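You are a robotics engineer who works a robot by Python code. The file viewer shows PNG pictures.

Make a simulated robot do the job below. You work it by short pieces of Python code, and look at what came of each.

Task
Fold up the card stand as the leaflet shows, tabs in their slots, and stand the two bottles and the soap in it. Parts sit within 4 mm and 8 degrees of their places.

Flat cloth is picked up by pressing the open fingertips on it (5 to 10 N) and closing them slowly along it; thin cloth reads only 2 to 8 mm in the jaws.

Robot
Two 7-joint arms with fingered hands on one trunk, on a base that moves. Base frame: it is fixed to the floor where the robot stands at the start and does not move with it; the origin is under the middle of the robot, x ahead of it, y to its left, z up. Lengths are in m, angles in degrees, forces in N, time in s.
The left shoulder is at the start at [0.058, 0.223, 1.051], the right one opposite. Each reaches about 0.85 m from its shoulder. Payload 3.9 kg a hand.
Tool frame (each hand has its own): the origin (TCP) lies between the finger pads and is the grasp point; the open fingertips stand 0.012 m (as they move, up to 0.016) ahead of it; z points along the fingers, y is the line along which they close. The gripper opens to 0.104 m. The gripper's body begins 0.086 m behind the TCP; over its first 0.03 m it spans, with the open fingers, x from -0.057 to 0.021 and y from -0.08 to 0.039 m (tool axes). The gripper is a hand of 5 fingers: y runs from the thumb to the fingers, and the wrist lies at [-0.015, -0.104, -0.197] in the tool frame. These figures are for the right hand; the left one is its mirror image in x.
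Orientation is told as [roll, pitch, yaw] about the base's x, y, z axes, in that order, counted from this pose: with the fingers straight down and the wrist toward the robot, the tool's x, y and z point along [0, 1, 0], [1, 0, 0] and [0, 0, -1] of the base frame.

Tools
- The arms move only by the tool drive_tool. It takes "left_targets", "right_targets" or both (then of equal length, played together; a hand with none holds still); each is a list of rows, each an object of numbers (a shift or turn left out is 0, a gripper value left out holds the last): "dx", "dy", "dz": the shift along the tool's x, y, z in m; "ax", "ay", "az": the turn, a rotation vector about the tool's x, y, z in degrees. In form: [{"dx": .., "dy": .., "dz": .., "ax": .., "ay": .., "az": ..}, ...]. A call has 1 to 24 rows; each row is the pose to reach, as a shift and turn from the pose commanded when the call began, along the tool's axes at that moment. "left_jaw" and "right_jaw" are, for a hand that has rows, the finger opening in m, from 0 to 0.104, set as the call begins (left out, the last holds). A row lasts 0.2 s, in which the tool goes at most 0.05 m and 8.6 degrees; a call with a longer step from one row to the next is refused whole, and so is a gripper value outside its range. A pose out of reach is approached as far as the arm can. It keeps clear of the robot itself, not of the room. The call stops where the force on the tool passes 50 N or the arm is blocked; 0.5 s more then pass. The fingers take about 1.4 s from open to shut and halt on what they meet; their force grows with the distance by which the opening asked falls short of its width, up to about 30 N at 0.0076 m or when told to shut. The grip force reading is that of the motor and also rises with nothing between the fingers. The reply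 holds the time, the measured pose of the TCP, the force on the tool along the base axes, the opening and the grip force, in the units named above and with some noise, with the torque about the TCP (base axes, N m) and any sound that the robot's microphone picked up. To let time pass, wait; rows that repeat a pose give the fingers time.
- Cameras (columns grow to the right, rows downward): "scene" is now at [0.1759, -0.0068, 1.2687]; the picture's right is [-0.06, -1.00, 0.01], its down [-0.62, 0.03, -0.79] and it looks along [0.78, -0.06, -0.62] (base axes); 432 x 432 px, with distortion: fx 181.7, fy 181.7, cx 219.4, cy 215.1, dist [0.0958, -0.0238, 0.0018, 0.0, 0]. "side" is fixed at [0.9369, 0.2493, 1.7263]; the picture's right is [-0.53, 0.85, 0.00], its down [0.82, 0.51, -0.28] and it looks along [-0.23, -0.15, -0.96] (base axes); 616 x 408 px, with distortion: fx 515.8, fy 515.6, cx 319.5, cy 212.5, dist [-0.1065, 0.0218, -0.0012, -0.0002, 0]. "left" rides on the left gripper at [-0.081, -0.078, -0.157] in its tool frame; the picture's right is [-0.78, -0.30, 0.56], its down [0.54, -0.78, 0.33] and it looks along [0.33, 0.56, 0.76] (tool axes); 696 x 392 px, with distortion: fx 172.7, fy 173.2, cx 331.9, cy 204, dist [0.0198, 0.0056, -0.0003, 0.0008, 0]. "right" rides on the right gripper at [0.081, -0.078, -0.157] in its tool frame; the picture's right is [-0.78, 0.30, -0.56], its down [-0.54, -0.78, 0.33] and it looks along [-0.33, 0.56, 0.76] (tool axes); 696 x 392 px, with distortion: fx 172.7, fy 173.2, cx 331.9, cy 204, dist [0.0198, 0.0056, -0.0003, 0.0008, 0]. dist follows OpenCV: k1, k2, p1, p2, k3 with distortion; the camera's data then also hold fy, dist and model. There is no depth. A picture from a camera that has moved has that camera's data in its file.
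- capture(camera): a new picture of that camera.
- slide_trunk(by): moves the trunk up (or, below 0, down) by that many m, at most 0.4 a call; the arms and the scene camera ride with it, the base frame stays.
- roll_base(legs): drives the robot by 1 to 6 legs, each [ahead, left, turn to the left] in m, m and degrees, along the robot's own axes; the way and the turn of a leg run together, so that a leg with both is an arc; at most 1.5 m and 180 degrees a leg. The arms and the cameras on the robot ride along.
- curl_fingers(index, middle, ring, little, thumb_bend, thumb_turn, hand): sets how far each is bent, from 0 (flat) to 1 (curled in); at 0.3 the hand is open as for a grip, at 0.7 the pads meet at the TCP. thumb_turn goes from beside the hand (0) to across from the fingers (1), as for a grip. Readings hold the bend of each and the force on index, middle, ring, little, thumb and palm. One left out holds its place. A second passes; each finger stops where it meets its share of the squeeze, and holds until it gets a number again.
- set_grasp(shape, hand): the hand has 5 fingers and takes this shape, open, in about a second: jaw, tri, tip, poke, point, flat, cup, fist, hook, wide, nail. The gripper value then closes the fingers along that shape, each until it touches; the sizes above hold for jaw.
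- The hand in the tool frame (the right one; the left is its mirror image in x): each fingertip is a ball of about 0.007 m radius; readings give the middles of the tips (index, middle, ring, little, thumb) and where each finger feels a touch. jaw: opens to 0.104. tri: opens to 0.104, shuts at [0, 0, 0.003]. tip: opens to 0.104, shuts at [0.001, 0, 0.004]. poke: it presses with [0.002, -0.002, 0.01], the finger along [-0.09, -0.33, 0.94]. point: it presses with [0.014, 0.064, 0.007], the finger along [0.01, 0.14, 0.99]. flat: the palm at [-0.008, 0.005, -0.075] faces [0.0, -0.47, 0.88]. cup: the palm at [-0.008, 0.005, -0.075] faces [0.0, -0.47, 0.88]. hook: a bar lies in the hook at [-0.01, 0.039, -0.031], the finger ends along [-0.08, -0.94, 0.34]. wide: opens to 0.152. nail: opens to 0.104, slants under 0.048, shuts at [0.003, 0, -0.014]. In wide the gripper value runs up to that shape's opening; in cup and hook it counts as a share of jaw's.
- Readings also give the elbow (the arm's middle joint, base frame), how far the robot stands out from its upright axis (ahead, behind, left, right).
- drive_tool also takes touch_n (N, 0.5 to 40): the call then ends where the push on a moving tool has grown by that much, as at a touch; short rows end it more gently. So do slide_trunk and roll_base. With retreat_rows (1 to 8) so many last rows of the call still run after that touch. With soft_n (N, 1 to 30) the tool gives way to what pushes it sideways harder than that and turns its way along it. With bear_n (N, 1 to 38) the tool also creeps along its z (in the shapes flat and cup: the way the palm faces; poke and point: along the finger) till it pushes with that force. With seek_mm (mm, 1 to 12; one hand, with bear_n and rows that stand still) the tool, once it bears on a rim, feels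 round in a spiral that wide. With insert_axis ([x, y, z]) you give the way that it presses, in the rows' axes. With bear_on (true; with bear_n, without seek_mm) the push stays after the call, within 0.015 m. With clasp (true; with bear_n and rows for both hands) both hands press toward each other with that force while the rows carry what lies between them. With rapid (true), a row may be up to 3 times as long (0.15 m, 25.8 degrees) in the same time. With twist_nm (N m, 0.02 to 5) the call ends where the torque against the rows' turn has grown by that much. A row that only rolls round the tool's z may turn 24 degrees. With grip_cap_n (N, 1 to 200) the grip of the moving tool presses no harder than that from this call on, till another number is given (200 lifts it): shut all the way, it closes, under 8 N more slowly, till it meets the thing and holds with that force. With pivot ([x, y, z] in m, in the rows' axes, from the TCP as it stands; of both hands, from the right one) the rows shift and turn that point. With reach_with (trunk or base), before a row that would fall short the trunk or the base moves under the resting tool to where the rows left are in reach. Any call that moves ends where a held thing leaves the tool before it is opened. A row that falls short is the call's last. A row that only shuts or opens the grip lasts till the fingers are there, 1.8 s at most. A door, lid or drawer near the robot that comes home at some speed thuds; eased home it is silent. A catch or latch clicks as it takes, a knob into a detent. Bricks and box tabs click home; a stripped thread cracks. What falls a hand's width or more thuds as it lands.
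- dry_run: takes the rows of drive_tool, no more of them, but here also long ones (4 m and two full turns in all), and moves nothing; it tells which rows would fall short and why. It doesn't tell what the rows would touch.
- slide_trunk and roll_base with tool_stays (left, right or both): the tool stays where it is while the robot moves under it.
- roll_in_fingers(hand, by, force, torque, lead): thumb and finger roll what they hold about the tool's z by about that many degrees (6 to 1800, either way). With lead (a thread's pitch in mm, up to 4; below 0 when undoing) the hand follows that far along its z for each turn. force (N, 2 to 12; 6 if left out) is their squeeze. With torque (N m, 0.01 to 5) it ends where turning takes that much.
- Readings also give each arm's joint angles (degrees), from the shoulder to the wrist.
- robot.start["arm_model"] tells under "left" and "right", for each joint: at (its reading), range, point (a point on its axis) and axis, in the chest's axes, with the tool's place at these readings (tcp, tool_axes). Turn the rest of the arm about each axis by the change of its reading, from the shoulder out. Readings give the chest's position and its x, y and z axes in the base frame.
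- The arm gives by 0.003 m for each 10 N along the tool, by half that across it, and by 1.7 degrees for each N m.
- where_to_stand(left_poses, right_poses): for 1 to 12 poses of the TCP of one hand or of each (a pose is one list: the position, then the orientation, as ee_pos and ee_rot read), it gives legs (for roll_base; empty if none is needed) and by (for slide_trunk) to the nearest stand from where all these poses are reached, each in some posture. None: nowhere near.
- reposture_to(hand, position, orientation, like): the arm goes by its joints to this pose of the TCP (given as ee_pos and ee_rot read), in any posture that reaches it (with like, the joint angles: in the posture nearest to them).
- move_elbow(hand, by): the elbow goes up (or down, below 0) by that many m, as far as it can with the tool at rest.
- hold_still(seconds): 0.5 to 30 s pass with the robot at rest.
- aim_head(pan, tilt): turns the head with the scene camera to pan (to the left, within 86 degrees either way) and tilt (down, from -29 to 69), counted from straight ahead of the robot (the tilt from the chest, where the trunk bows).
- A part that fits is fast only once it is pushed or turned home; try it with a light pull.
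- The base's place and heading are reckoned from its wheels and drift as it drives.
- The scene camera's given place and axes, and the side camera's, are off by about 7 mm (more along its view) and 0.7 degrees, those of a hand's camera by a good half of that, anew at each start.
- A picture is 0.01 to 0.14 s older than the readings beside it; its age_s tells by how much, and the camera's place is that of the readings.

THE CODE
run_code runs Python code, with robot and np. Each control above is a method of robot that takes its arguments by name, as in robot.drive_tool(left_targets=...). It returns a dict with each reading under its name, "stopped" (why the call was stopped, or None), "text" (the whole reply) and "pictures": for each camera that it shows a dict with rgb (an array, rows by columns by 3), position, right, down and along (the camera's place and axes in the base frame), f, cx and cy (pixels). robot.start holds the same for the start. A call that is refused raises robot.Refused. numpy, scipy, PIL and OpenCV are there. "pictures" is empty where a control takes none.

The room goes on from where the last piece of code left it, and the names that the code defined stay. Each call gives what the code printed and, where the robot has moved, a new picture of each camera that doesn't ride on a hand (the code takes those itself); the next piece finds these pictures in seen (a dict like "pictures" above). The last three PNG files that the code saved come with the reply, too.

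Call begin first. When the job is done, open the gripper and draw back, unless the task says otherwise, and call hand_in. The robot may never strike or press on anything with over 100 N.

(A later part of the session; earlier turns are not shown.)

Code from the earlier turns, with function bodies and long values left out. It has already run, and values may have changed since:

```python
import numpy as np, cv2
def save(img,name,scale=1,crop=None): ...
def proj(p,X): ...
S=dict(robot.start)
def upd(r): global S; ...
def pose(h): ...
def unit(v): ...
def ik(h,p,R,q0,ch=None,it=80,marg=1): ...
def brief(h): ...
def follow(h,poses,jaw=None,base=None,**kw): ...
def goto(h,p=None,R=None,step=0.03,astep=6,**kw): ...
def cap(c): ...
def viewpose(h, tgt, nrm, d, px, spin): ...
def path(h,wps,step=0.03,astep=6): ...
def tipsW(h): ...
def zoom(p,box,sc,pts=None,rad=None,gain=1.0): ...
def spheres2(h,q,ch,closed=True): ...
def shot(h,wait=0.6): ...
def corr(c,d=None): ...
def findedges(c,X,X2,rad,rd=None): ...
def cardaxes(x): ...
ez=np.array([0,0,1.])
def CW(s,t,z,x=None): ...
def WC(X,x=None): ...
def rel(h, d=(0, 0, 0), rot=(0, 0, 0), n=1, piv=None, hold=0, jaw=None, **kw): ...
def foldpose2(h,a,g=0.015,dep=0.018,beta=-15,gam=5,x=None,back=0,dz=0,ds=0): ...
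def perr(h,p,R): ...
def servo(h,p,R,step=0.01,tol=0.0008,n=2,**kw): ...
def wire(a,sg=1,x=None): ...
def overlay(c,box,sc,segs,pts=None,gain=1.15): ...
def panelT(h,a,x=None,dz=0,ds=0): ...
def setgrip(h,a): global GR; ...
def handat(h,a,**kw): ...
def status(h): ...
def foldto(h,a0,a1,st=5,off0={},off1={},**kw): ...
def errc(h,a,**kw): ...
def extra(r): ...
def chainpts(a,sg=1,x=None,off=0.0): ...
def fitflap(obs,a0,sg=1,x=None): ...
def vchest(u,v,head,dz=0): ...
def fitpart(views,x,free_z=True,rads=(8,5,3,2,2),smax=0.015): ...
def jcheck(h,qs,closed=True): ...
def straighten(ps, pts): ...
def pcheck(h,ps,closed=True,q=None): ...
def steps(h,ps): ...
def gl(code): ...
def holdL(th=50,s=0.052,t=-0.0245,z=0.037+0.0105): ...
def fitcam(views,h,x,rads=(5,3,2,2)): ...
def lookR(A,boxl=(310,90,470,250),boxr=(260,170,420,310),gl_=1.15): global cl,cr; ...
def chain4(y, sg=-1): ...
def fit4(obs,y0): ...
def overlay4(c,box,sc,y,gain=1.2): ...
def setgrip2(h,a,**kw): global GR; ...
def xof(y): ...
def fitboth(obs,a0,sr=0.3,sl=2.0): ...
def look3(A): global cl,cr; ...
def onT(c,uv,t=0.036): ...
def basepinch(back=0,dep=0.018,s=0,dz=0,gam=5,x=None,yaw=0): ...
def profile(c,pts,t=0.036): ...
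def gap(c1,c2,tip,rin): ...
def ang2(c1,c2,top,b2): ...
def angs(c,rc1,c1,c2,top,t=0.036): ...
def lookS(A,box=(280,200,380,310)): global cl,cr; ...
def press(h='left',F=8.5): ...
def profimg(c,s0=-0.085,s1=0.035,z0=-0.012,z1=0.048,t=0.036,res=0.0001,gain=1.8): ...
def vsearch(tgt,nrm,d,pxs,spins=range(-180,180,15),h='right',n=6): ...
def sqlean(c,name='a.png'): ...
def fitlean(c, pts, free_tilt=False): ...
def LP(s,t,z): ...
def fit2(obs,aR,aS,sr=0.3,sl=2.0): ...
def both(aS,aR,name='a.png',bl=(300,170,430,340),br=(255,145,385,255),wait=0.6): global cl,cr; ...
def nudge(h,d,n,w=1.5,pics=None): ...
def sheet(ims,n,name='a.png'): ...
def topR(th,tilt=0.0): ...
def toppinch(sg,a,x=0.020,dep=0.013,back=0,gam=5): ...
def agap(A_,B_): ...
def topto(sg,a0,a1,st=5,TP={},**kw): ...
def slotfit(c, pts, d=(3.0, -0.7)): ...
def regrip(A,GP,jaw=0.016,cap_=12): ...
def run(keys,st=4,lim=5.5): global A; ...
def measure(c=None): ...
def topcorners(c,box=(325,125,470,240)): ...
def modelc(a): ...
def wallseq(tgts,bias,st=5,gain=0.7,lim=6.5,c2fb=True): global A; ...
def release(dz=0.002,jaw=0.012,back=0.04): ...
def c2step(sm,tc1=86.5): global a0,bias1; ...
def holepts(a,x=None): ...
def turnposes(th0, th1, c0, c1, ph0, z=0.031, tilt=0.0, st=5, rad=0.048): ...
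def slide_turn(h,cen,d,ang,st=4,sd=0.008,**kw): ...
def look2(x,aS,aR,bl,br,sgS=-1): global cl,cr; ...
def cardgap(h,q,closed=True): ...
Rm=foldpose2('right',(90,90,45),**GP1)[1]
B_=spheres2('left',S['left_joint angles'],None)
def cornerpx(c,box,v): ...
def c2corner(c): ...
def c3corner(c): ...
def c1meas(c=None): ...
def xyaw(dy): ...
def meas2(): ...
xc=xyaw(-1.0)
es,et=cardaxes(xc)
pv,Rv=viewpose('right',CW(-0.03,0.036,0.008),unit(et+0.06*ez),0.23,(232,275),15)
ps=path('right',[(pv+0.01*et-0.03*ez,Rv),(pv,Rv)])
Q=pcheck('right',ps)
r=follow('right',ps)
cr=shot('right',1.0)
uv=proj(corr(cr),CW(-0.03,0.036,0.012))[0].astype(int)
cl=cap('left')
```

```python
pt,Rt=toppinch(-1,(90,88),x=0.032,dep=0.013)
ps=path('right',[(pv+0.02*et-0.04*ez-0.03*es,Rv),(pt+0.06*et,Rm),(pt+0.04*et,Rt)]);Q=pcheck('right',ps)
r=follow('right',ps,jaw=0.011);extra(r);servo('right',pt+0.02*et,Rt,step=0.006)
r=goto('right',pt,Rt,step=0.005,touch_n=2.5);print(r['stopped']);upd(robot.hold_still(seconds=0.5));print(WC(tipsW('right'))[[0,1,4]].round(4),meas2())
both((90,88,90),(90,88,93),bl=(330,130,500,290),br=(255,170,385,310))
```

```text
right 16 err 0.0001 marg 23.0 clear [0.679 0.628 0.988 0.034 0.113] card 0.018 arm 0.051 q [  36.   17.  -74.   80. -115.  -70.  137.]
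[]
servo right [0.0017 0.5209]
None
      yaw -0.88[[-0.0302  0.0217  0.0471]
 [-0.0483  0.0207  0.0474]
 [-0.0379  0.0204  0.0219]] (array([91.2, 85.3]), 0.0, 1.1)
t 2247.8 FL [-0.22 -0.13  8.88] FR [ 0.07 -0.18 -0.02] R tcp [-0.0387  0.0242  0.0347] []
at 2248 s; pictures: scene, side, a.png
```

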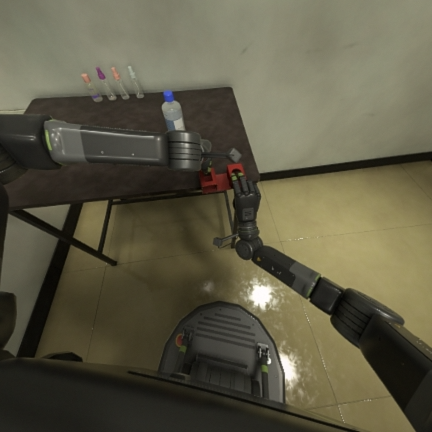

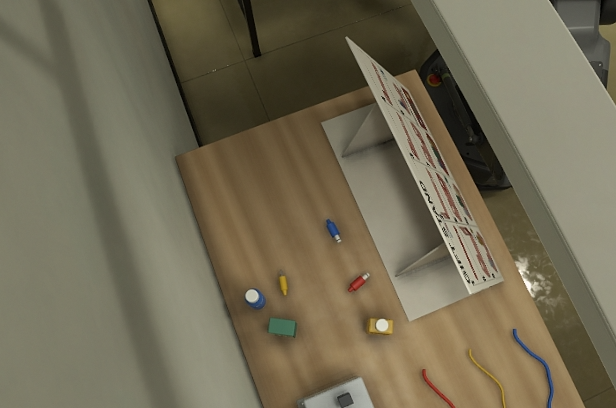

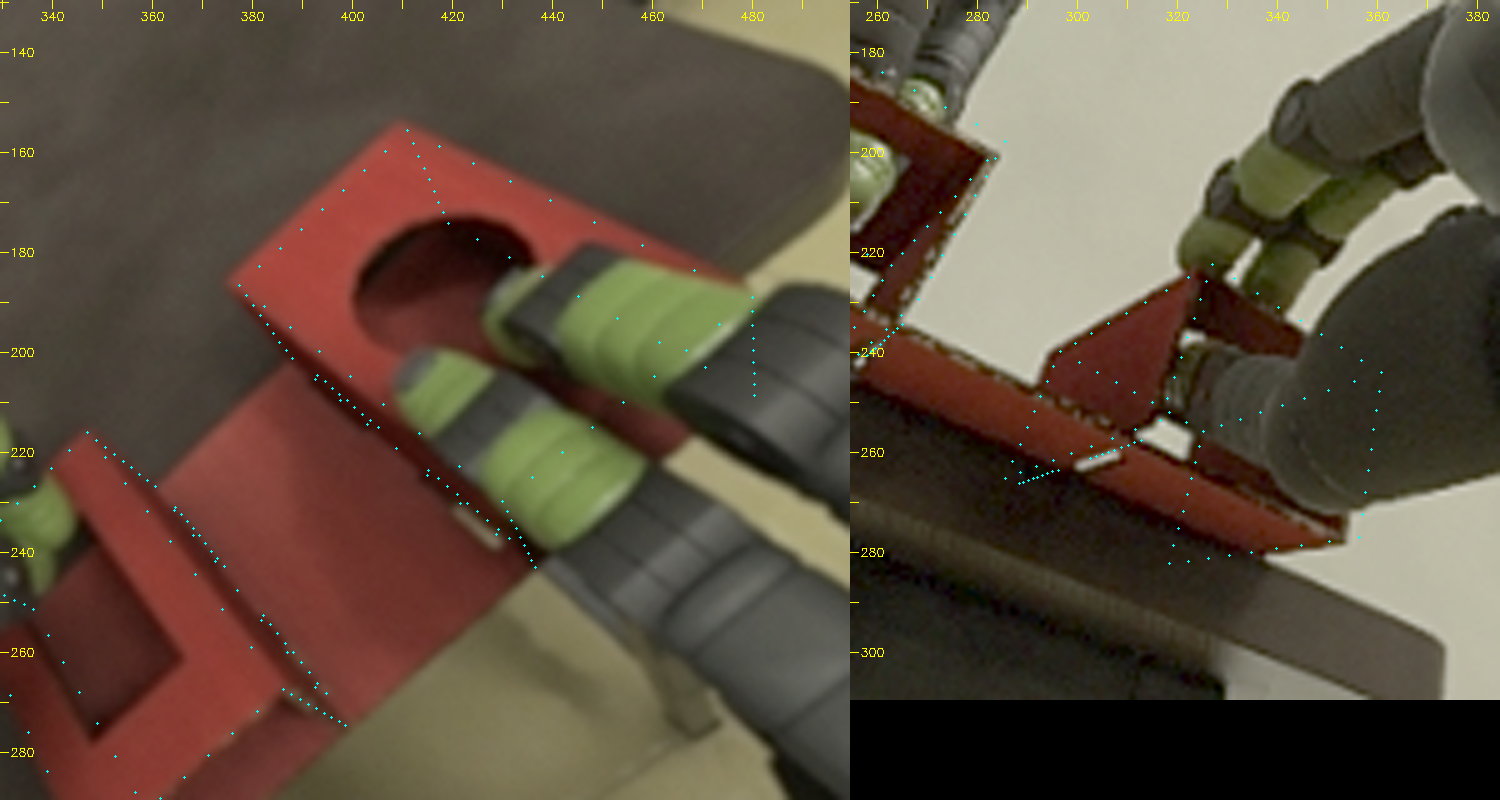

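```python
def hrd(r):return [l for l in r['text'].split('\n') if 'heard' in l]
def capm(h):
    r=robot.capture(camera=h);
    if hrd(r):print('cap',hrd(r))
for k in range(10):
    r=rel('right',-0.001*ez,n=1,hold=1);hd=hrd(r)
    r=upd(robot.hold_still(seconds=1.0));hd+=hrd(r)
    m=meas2();print(WC(tipsW('right'))[0].round(4),m,WC(xc[:3]+np.array(S['right_mean force'])).round(1),hd)
    if hd or np.linalg.norm(S['right_mean force'])>4:break
both((90,90,90),(90,88,93),bl=(330,130,500,290),br=(255,170,385,310))
```

```text
yaw -0.84[-0.0302  0.0217  0.0471] (array([91.3, 85.3]), 0.0, 1.2) [-0.3  0.2 -0. ] []
      yaw -0.82[-0.0313  0.0235  0.0457] (array([91.3, 85.4]), 0.0, 1.2) [-0.2 -0.   0.1] []
      yaw -0.89[-0.0319  0.023   0.0457] (array([91.2, 85.4]), 0.0, 1.1) [-0.1  0.   0.1] []
      yaw -0.86[-0.0315  0.0223  0.0449] (array([91.2, 85.4]), 0.0, 1.2) [0.1 0.1 0.1] []
      yaw -0.88[-0.0315  0.023   0.042 ] (array([91.2, 87.4]), 0.0, 1.3) [-0. -0. -0.] []
      yaw -0.88[-0.0324  0.023   0.0415] (array([91.2, 88.2]), 0.0, 1.2) [-0.7  0.6  0.9] ['heard: click, click']
t 2258.1 FL [0.5  0.22 9.09] FR [-0.02  0.81  1.42] R tcp [-0.0409  0.0255  0.0293] []
at 2258 s; pictures: scene, side, a.png
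```

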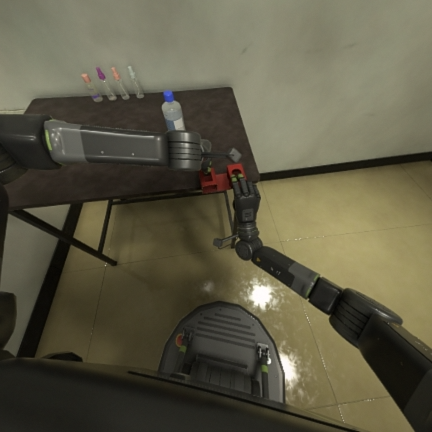

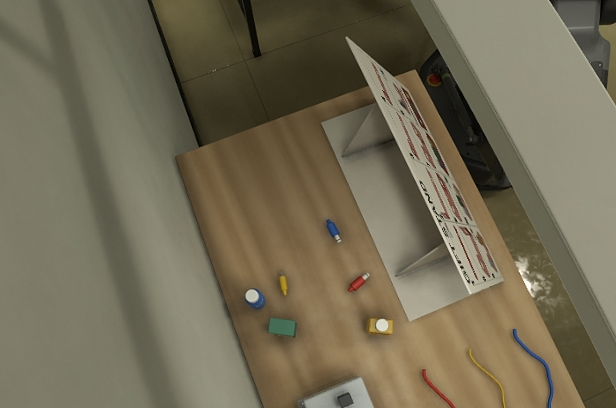

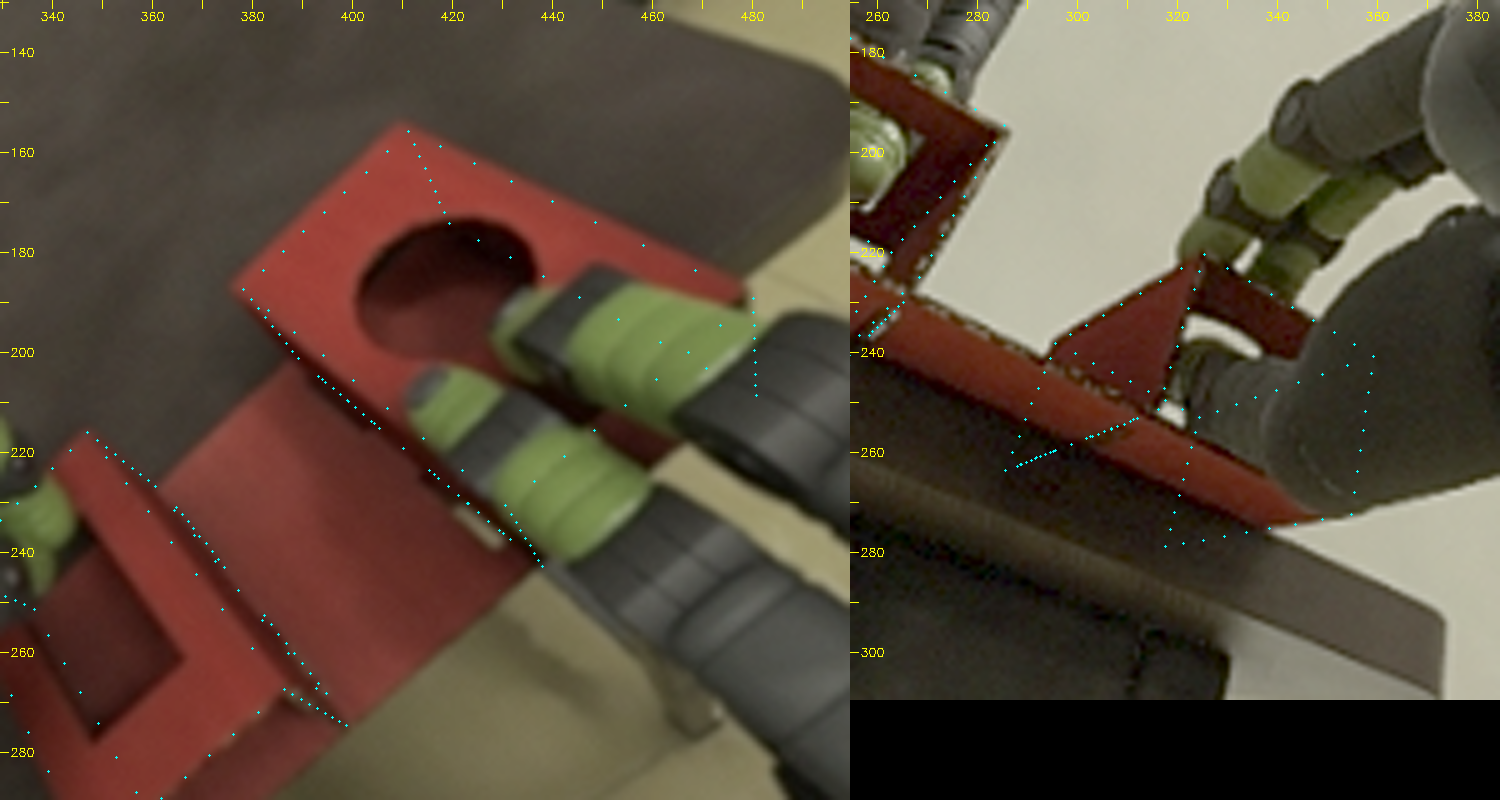

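```python
r=rel('right',0.004*ez,n=2,hold=1);extra(r);r=upd(robot.hold_still(seconds=1.0));extra(r);print(meas2())
r=rel('right',0.045*et,n=5);extra(r);r=upd(robot.hold_still(seconds=1.0));extra(r);print(meas2())
pv,Rv=viewpose('right',CW(0.0,0.036,0.012),unit(et+0.06*ez),0.245,(232,275),15);print(WC(pv))
ps=path('right',[(pose('right')[0]+0.03*et,Rm),(pv+0.01*et-0.035*ez-0.05*es,Rv),(pv,Rv)]);Q=pcheck('right',ps);print(agap(spheres2('right',Q[-1],None),B_))
```

```text
[]
[]
      yaw -0.82(array([91.3, 87.6]), 0.0, 1.3)
[]
[]
      yaw -0.82(array([91.3, 87.6]), 0.0, 1.3)
[0.045  0.1078 0.1033]
right 17 err 0.0002 marg 20.4 clear [0.637 0.591 0.944 0.043 0.052] card 0.027 arm 0.015 q [  10.   -1.  -32.  124. -143.   37.   79.]
(np.float64(0.014), np.int64(8), np.int64(27), [0.071, 0.15, 0.15], np.float64(0.014), [0.102, 0.12, 0.209], np.float64(0.045))
at 2262 s; pictures: scene, side
```

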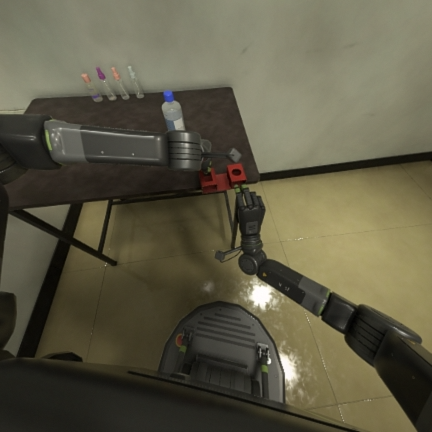

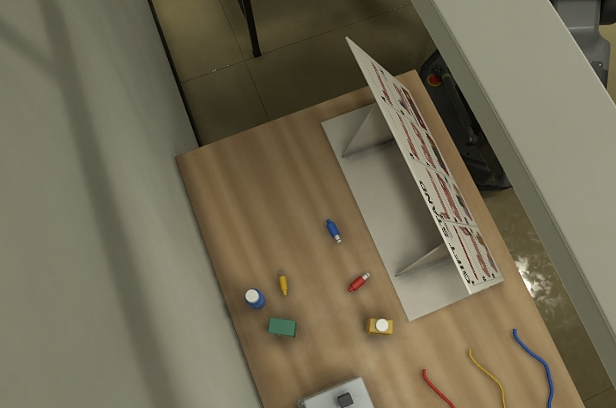

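```python
r=rel('left',0.006*ez,n=3,hold=2);extra(r);r=rel('left',0.026*ez,n=4);extra(r)
ps=path('right',[(pose('right')[0]+0.03*et,Rm),(pv+0.01*et-0.035*ez-0.05*es,Rv),(pv,Rv)]);Q=pcheck('right',ps)
r=follow('right',ps);extra(r);cr=shot('right',1.0);extra(S)
save(profimg(cr,s0=-0.085,s1=0.085,res=0.00012,gain=1.6),'b.png')
cl=cap('left');cl['hand']='left';save(overlay(cl,np.array([320,150,495,325]),6,wire((91,88,91),-1)+wire((92,87,92),1),gain=1.5),'a.png')
```

```text
[]
[]
right 17 err 0.0002 marg 20.0 clear [0.637 0.591 0.944 0.042 0.051] card 0.026 arm 0.038 q [  10.   -1.  -32.  124. -143.   38.   79.]
[]
[]
at 2270 s; pictures: scene, side, b.png, a.png
```

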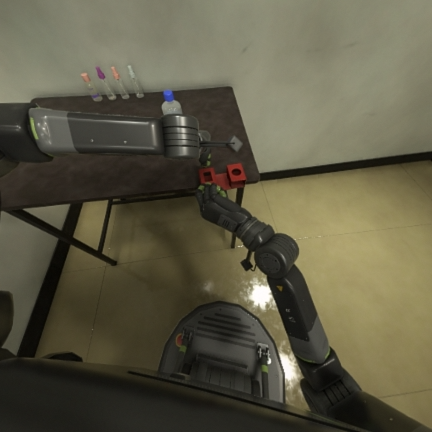

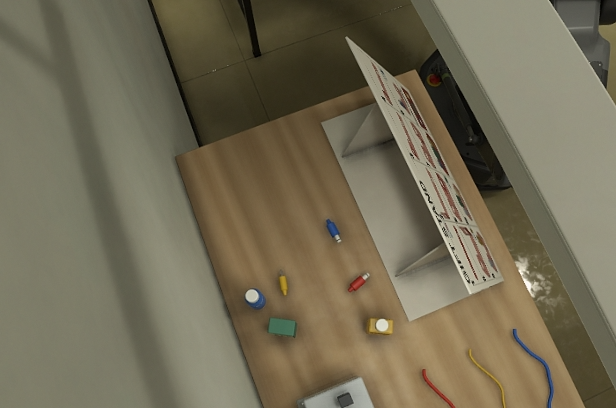

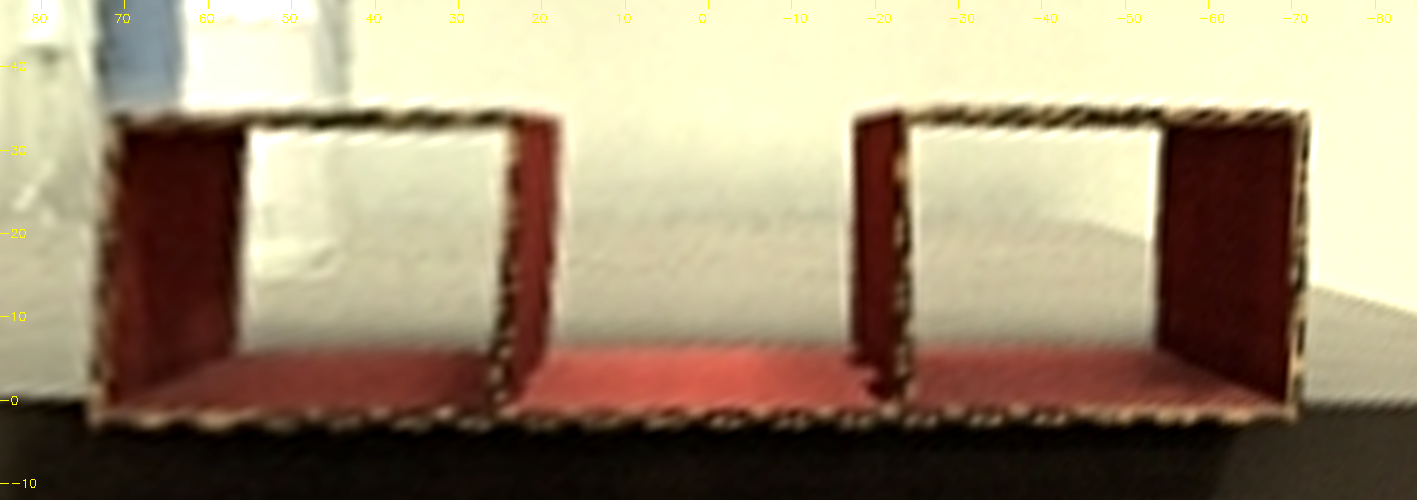

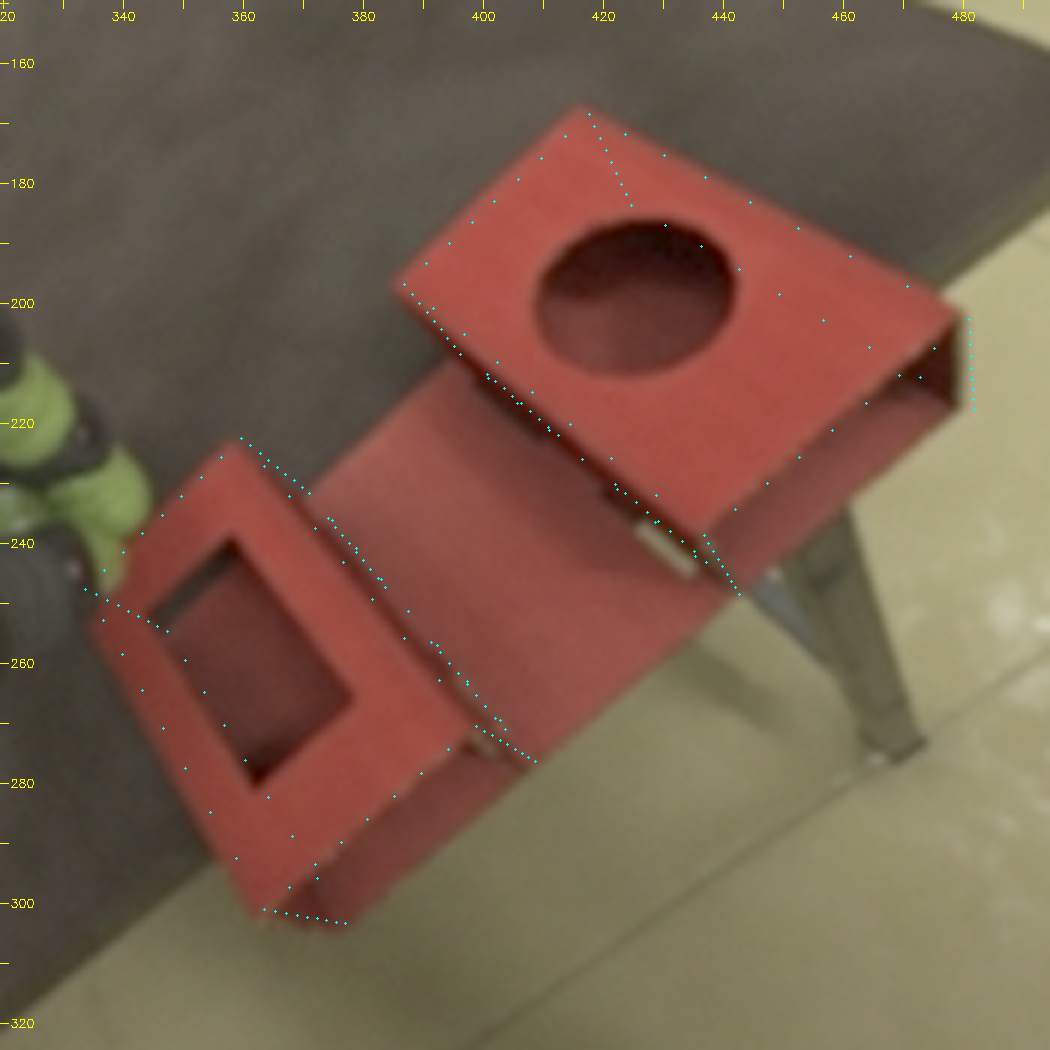

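```python
obs=[(cl,-1,(1,-1),(416.3,166.5),1),(cl,-1,(2,-1),(384,197),1),(cl,-1,(1,1),(480,201.3),1),(cl,-1,(0,1),(480,217.7),0),(cl,-1,(2,1),(435.5,239),1),
(cl,1,(2,-1),(358.5,222.5),1),(cl,1,(2,1),(397.5,271),1),(cl,1,(1,1),(362,303),1),(cl,1,(0,1),(377,304.5),0)]
for sg,k,(s_,z_) in((1,1,(0.0715,0.0345)),(1,2,(0.0222,0.0348)),(-1,2,(-0.0228,0.0355)),(-1,1,(-0.072,0.0347)),(1,0,(0.0735,-0.0025)),(-1,0,(-0.0708,-0.002))):
    obs.append((cr,sg,(k,1),proj(corr(cr),CW(s_,0.036,z_))[0],1 if k else 0))
y=fit2(obs,(91,88,92),(91,88,92),sr=1.5,sl=1.5)
xc=xof(y);es,et=cardaxes(xc)
pt,Rt=toppinch(1,(90,90),x=0.034,dep=0.013)
qR,e=ik('right',pt,Rt,np.array([36,17,-74,80,-115,-70,137.]),None);print(qR.round(),e)
for th in(90,105,120):
  for t_ in(0.0,-0.008):
    p_,R_=holdL(th,-0.002,t_,0.0105);qL,e=ik('left',p_,R_,np.array(S['left_joint angles']),None)
    print(th,t_,qL.round(),round(e,4),agap(spheres2('right',qR,None),spheres2('left',qL,None)))
```

```text
pose [0.002  0.0008 0.77  ] dz -0.0002 square [89.9 88.9 77.6] round [92.4 86.8 54. ] px [-1.2  0.8 -0.7 -1.2]
[-0.1  0.9  0.6  0.   0.4 -0.3 -0.2 -0.1 -0.4 -0.2 -0.1  0.2  0.8 -0.3 -0.1 -0.1 -0.6  0.2 -0.1 -0.5  0.3 -0.3  0.1 -0.2 -0.1  0.1 -0.1  0.5  0.1  0.2]
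[  39.    3.  -75.   68. -116.  -70.  135.] 2.1115992488301962e-05
90 0.0 [  95.   24. -102.  102.   39.  -88.  106.] 0.0 (np.float64(0.008), np.int64(1), np.int64(5), [0.03, 0.023, 0.039], np.float64(0.009), [-0.002, 0.027, 0.042], np.float64(0.015))
90 -0.008 [  95.   24. -102.  101.   39.  -87.  105.] 0.0 (np.float64(0.009), np.int64(1), np.int64(5), [0.03, 0.023, 0.039], np.float64(0.009), [-0.002, 0.019, 0.042], np.float64(0.015))
105 0.0 [  94.   18. -100.   96.   43.  -98.  115.] 0.0 (np.float64(0.01), np.int64(1), np.int64(2), [0.03, 0.023, 0.039], np.float64(0.009), [0.018, 0.021, 0.064], np.float64(0.009))
105 -0.008 [  94.   19. -100.   94.   42.  -97.  114.] 0.0 (np.float64(0.012), np.int64(1), np.int64(2), [0.03, 0.023, 0.039], np.float64(0.009), [0.018, 0.013, 0.064], np.float64(0.009))
120 0.0 [  92.   13.  -98.   87.   47. -107.  124.] 0.0002 (np.float64(0.013), np.int64(1), np.int64(2), [0.03, 0.023, 0.039], np.float64(0.009), [0.012, 0.026, 0.064], np.float64(0.009))
120 -0.008 [  92.   13.  -98.   86.   46. -106.  123.] 0.0002 (np.float64(0.013), np.int64(1), np.int64(2), [0.03, 0.023, 0.039], np.float64(0.009), [0.012, 0.018, 0.064], np.float64(0.009))
at 2270 s; pictures: none, as the robot has not moved
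```

```python
pt,Rt=toppinch(1,(90,90),x=0.024,dep=0.011)
ps=path('right',[(pose('right')[0]+0.02*et-0.04*ez-0.03*es,None),(CW(0.02,0.11,0.04),Rm),(pt+0.06*et,Rt)]);Q=pcheck('right',ps)
r=follow('right',ps,jaw=0.012);extra(r)
p_,R_=holdL(90,-0.001,-0.008,0.07)
ps=path('left',[(p_,R_)]);pcheck('left',ps);r=follow('left',ps);servo('left',p_-0.022*ez,R_,step=0.006);print(WC(tipsW('left')).round(4))
both((90,89,91),(92,87,92),bl=(290,160,450,320),br=(255,170,385,310))
```

```text
right 16 err 0.0001 marg 20.2 clear [0.614 0.55  0.905 0.058 0.08 ] card 0.04 arm 0.065 q [  32.    8.  -75.   80. -120.  -69.  128.]
[]
left 3 err 0.0 marg 25.0 clear [0.386 0.346 0.629 0.061 0.213] card 0.018 arm 0.074 q [101.  25. -99. 103.  45. -90. 102.]
servo left [0.0017 0.4888]
[[-0.01   -0.009   0.0444]
 [ 0.0077 -0.0077  0.0456]
 [ 0.0233  0.0068  0.1131]
 [ 0.0348  0.0086  0.1181]
 [-0.0017 -0.0019  0.046 ]]
t 2278.7 FL [ 0.03  0.17 -0.09] FR [ 0.07 -0.18  0.22] R tcp [0.0487 0.0882 0.036 ] []
at 2279 s; pictures: scene, side, a.png
```

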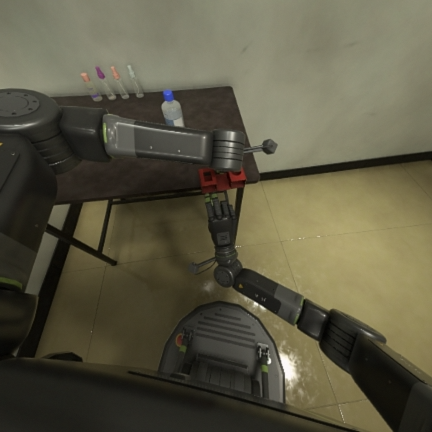

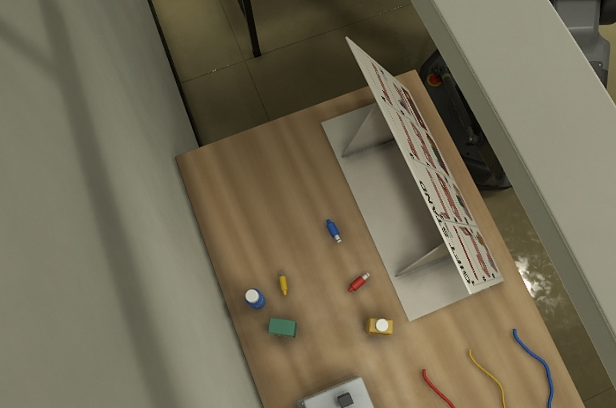

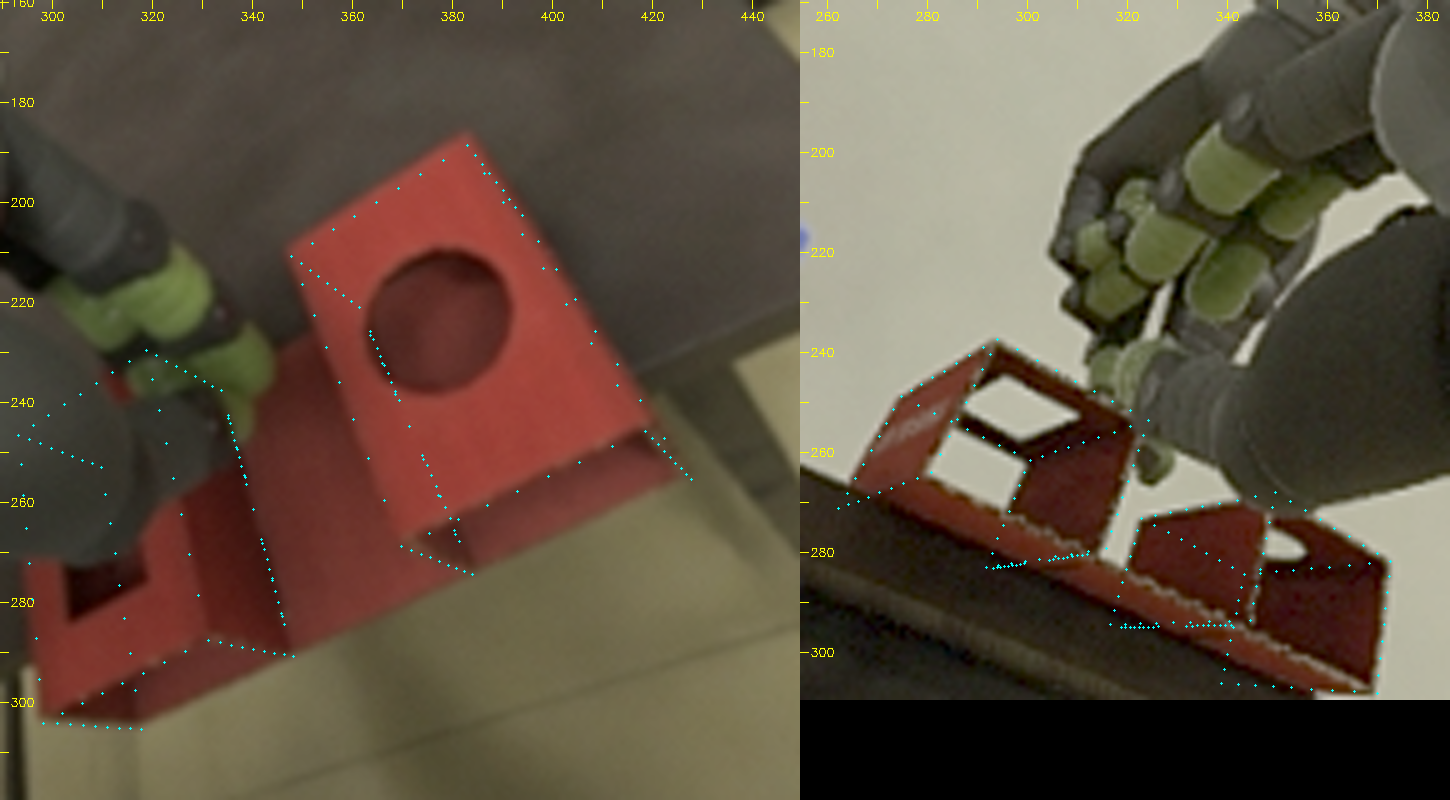

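```python
r=goto('left',CW(0.0,-0.008,0.016),R_,step=0.006,touch_n=2);print(r['stopped'])
r=rel('left',-0.009*ez,n=6,touch_n=3);press('left',F=9);extra(S)
servo('right',pt+0.02*et,Rt,step=0.008)
r=goto('right',pt,Rt,step=0.005,touch_n=2.5);print(r['stopped']);upd(robot.hold_still(seconds=0.5));print(WC(tipsW('right'))[[0,1,4]].round(4))
both((90,89,91),(92,87,92),bl=(290,160,450,320),br=(265,190,385,310))
```

```text
None
STOP stopped in row 6 (left hand): the force on the tool changed by as much as was asked; the commanded pose now lies on the row's line, as far along as the tool got
press left [ 1.5 -0.   8.1] [-0.0006 -0.0086  0.0112]
[]
servo right [0.0006 0.4118]
None
[[0.056  0.0244 0.0475]
 [0.0377 0.0248 0.0475]
 [0.0469 0.0231 0.0211]]
t 2291.4 FL [0.91 0.73 7.65] FR [ 0.05 -0.39  0.18] R tcp [0.0467 0.0274 0.0345] []
at 2291 s; pictures: scene, side, a.png
```

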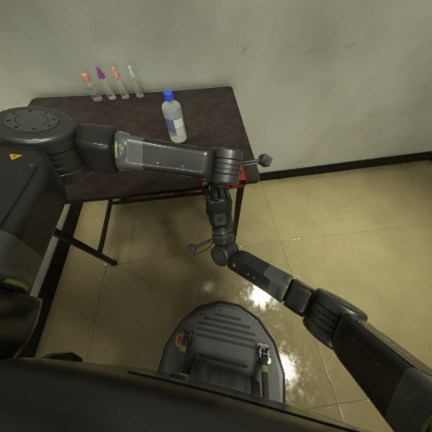

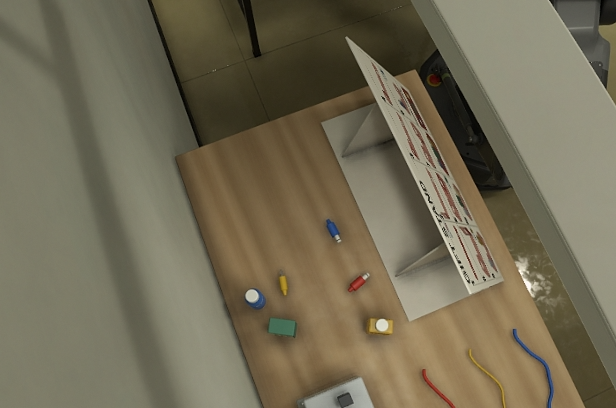

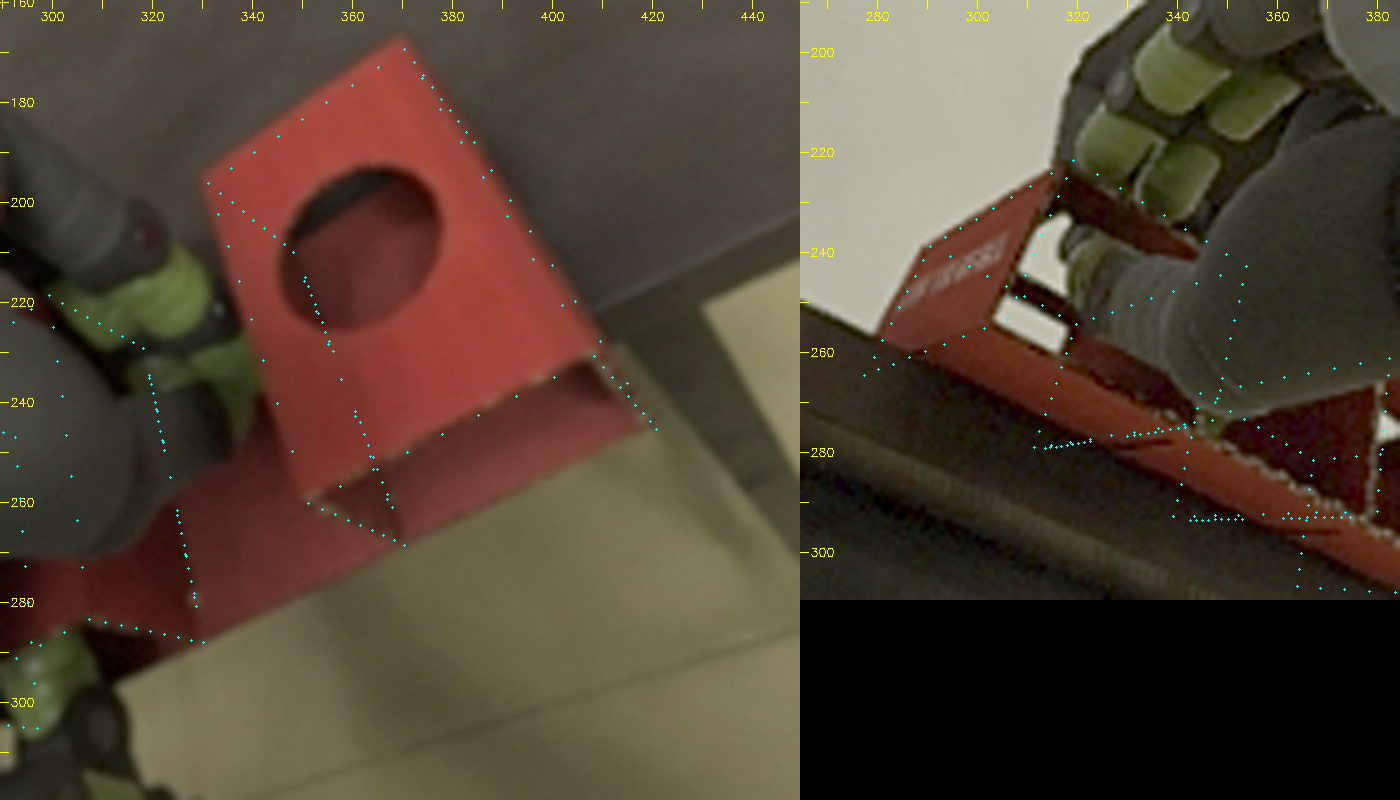

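```python
r=rel('right',0.003*ez,n=2,hold=1)
ims=[]
for k in range(7):
    r=rel('right',0.001*ez,n=1,hold=1);hd=hrd(r)
    r=upd(robot.hold_still(seconds=1.0));hd+=hrd(r)
    th_=WC(tipsW('right'))[4];print(th_.round(4),WC(xc[:3]+np.array(S['right_mean force'])).round(1),WC(xc[:3]+np.array(S['left_mean force'])).round(1),hd)
    c=cap('left');ims.append(zoom(c,(295,255,345,305),5,gain=1.8))
    if np.linalg.norm(S['right_mean force'])>3 or th_[2]>0.030:break
save(np.hstack(ims),'b.png')
```

```text
[0.0477 0.0242 0.0254] [-0.1  0.3 -0.5] [0.8 0.8 7.6] []
[0.0482 0.0239 0.0257] [ 0.2  0.1 -0.6] [0.9 1.2 7.7] []
[0.0476 0.0229 0.0269] [-0.  -0.1 -1.3] [0.9 1.2 7.9] []
[0.0473 0.023  0.0255] [ 0.3  0.3 -2.5] [0.7 1.2 7.7] []
[0.0474 0.024  0.0295] [-0.2  0.4 -1.3] [0.7 0.7 7.6] []
[0.0466 0.0246 0.0305] [-0.3  0.  -1.1] [0.7 0.7 7.4] []
at 2302 s; pictures: scene, side, b.png
```

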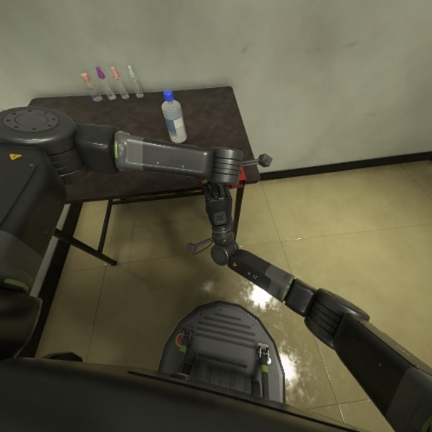

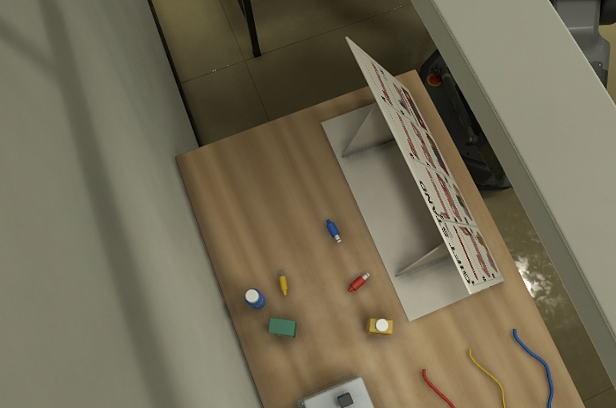

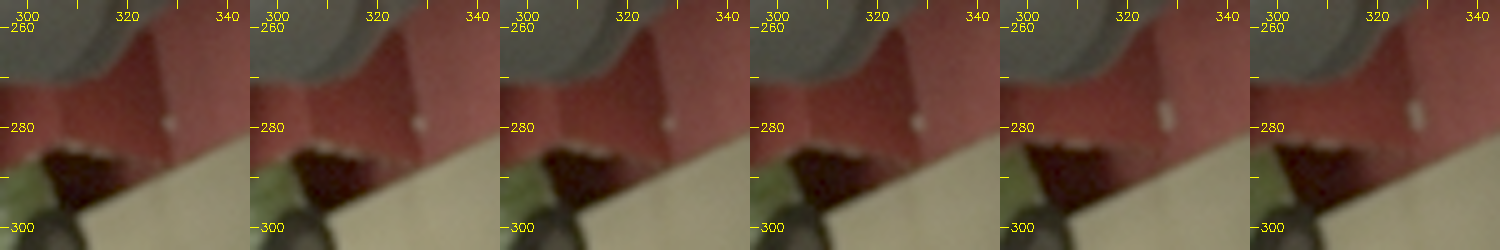

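```python
ims=[]
for k in range(5):
    r=rel('right',-0.002*ez,n=1,hold=1);hd=hrd(r)
    r=upd(robot.hold_still(seconds=1.0));hd+=hrd(r)
    th_=WC(tipsW('right'))[4];print(th_.round(4),WC(xc[:3]+np.array(S['right_mean force'])).round(1),WC(xc[:3]+np.array(S['left_mean force'])).round(1),hd)
    c=cap('left');ims.append(zoom(c,(295,255,345,305),5,gain=1.8))
save(np.hstack(ims),'b.png')
both((90,89,91),(92,87,92),bl=(290,160,450,320),br=(265,190,385,310))
```

```text
[0.0482 0.0235 0.0286] [-0.3 -0.5 -0.6] [0.9 1.1 7.7] []
[0.0471 0.0249 0.0276] [ 0.1  0.1 -0.2] [0.6 0.9 7.6] []
[0.0462 0.0236 0.0251] [-0.1  0.2 -0.1] [0.7 1.1 7.3] []
[0.0461 0.0247 0.0233] [0.2 0.  0.1] [0.7 1.1 7.3] []
[0.0453 0.0252 0.0208] [ 0.1 -0.1 -0.2] [0.7 0.9 7.5] []
t 2311.1 FL [0.64 1.17 7.62] FR [ 0.3  -0.06 -0.08] R tcp [0.0461 0.0291 0.034 ] []
at 2311 s; pictures: scene, side, b.png, a.png
```

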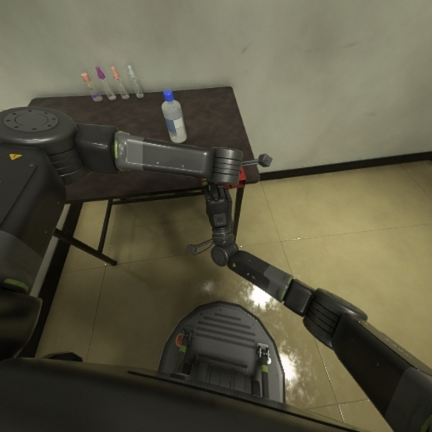

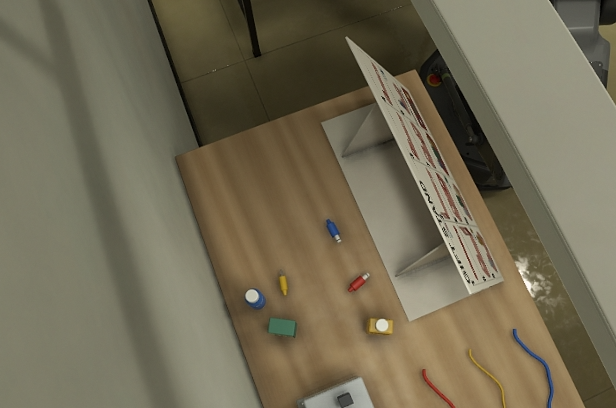

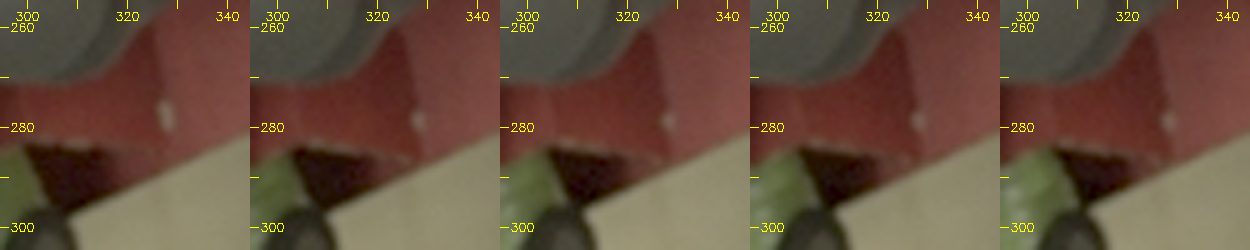

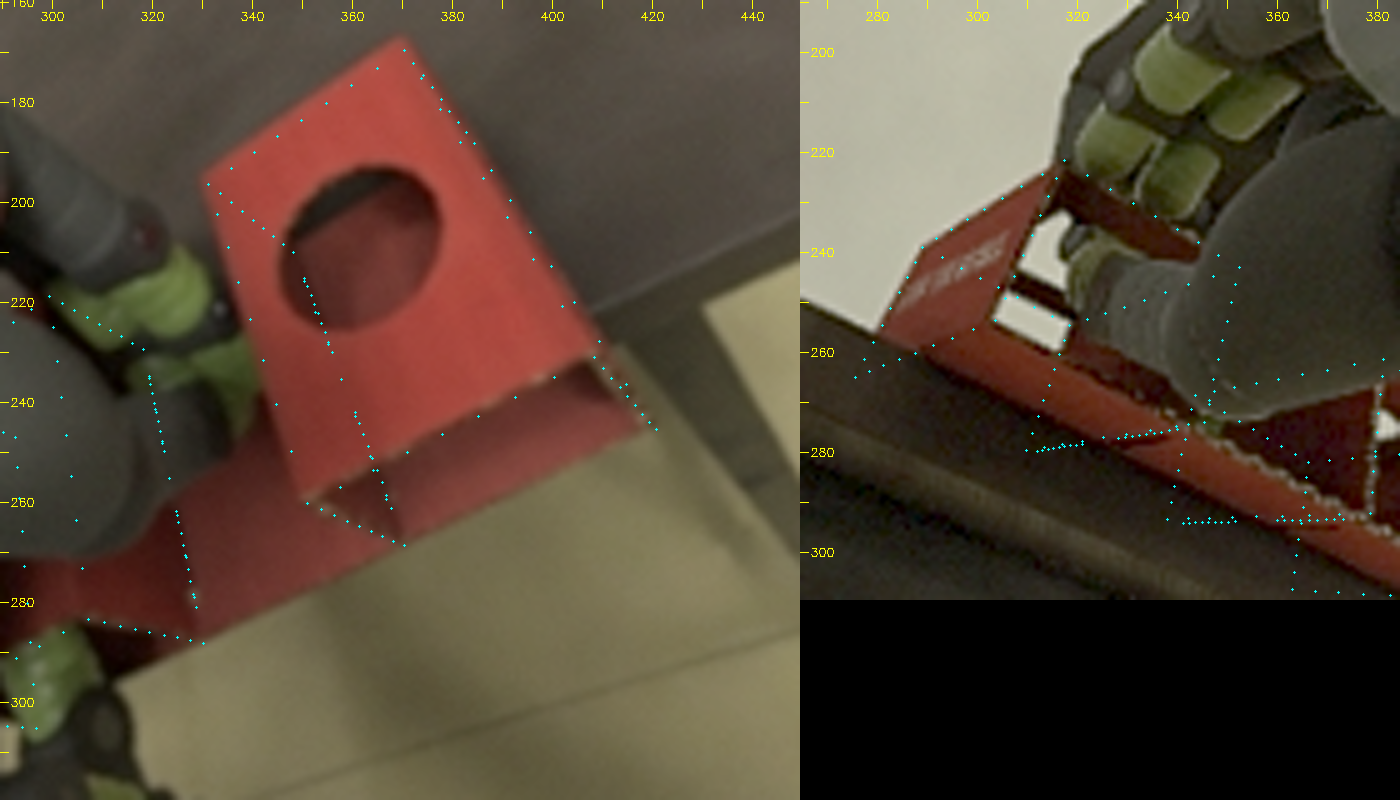

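```python
ims=[]
r=rel('right',-0.002*ez,n=1,hold=1)
for k in range(8):
    r=rel('right',-0.001*ez,n=1,hold=1);hd=hrd(r)
    r=upd(robot.hold_still(seconds=1.0));hd+=hrd(r)
    print(WC(tipsW('right'))[1].round(4),WC(xc[:3]+np.array(S['right_mean force'])).round(1),WC(xc[:3]+np.array(S['left_mean force'])).round(1),hd)
    c=cap('left');ims.append(zoom(c,(295,255,345,305),5,gain=1.8))
    if hd or np.linalg.norm(S['right_mean force'])>3.5:break
save(np.hstack(ims),'b.png')
```

```text
[0.0384 0.0254 0.044 ] [0.3 0.  0.3] [0.5 0.9 7.3] []
[0.0389 0.0261 0.0433] [0.1 0.2 0.1] [0.5 0.9 7.9] []
[0.0376 0.0265 0.0431] [-0.   0.1  0.2] [0.6 0.8 7.6] ['heard: click, click']
at 2316 s; pictures: scene, side, b.png
```

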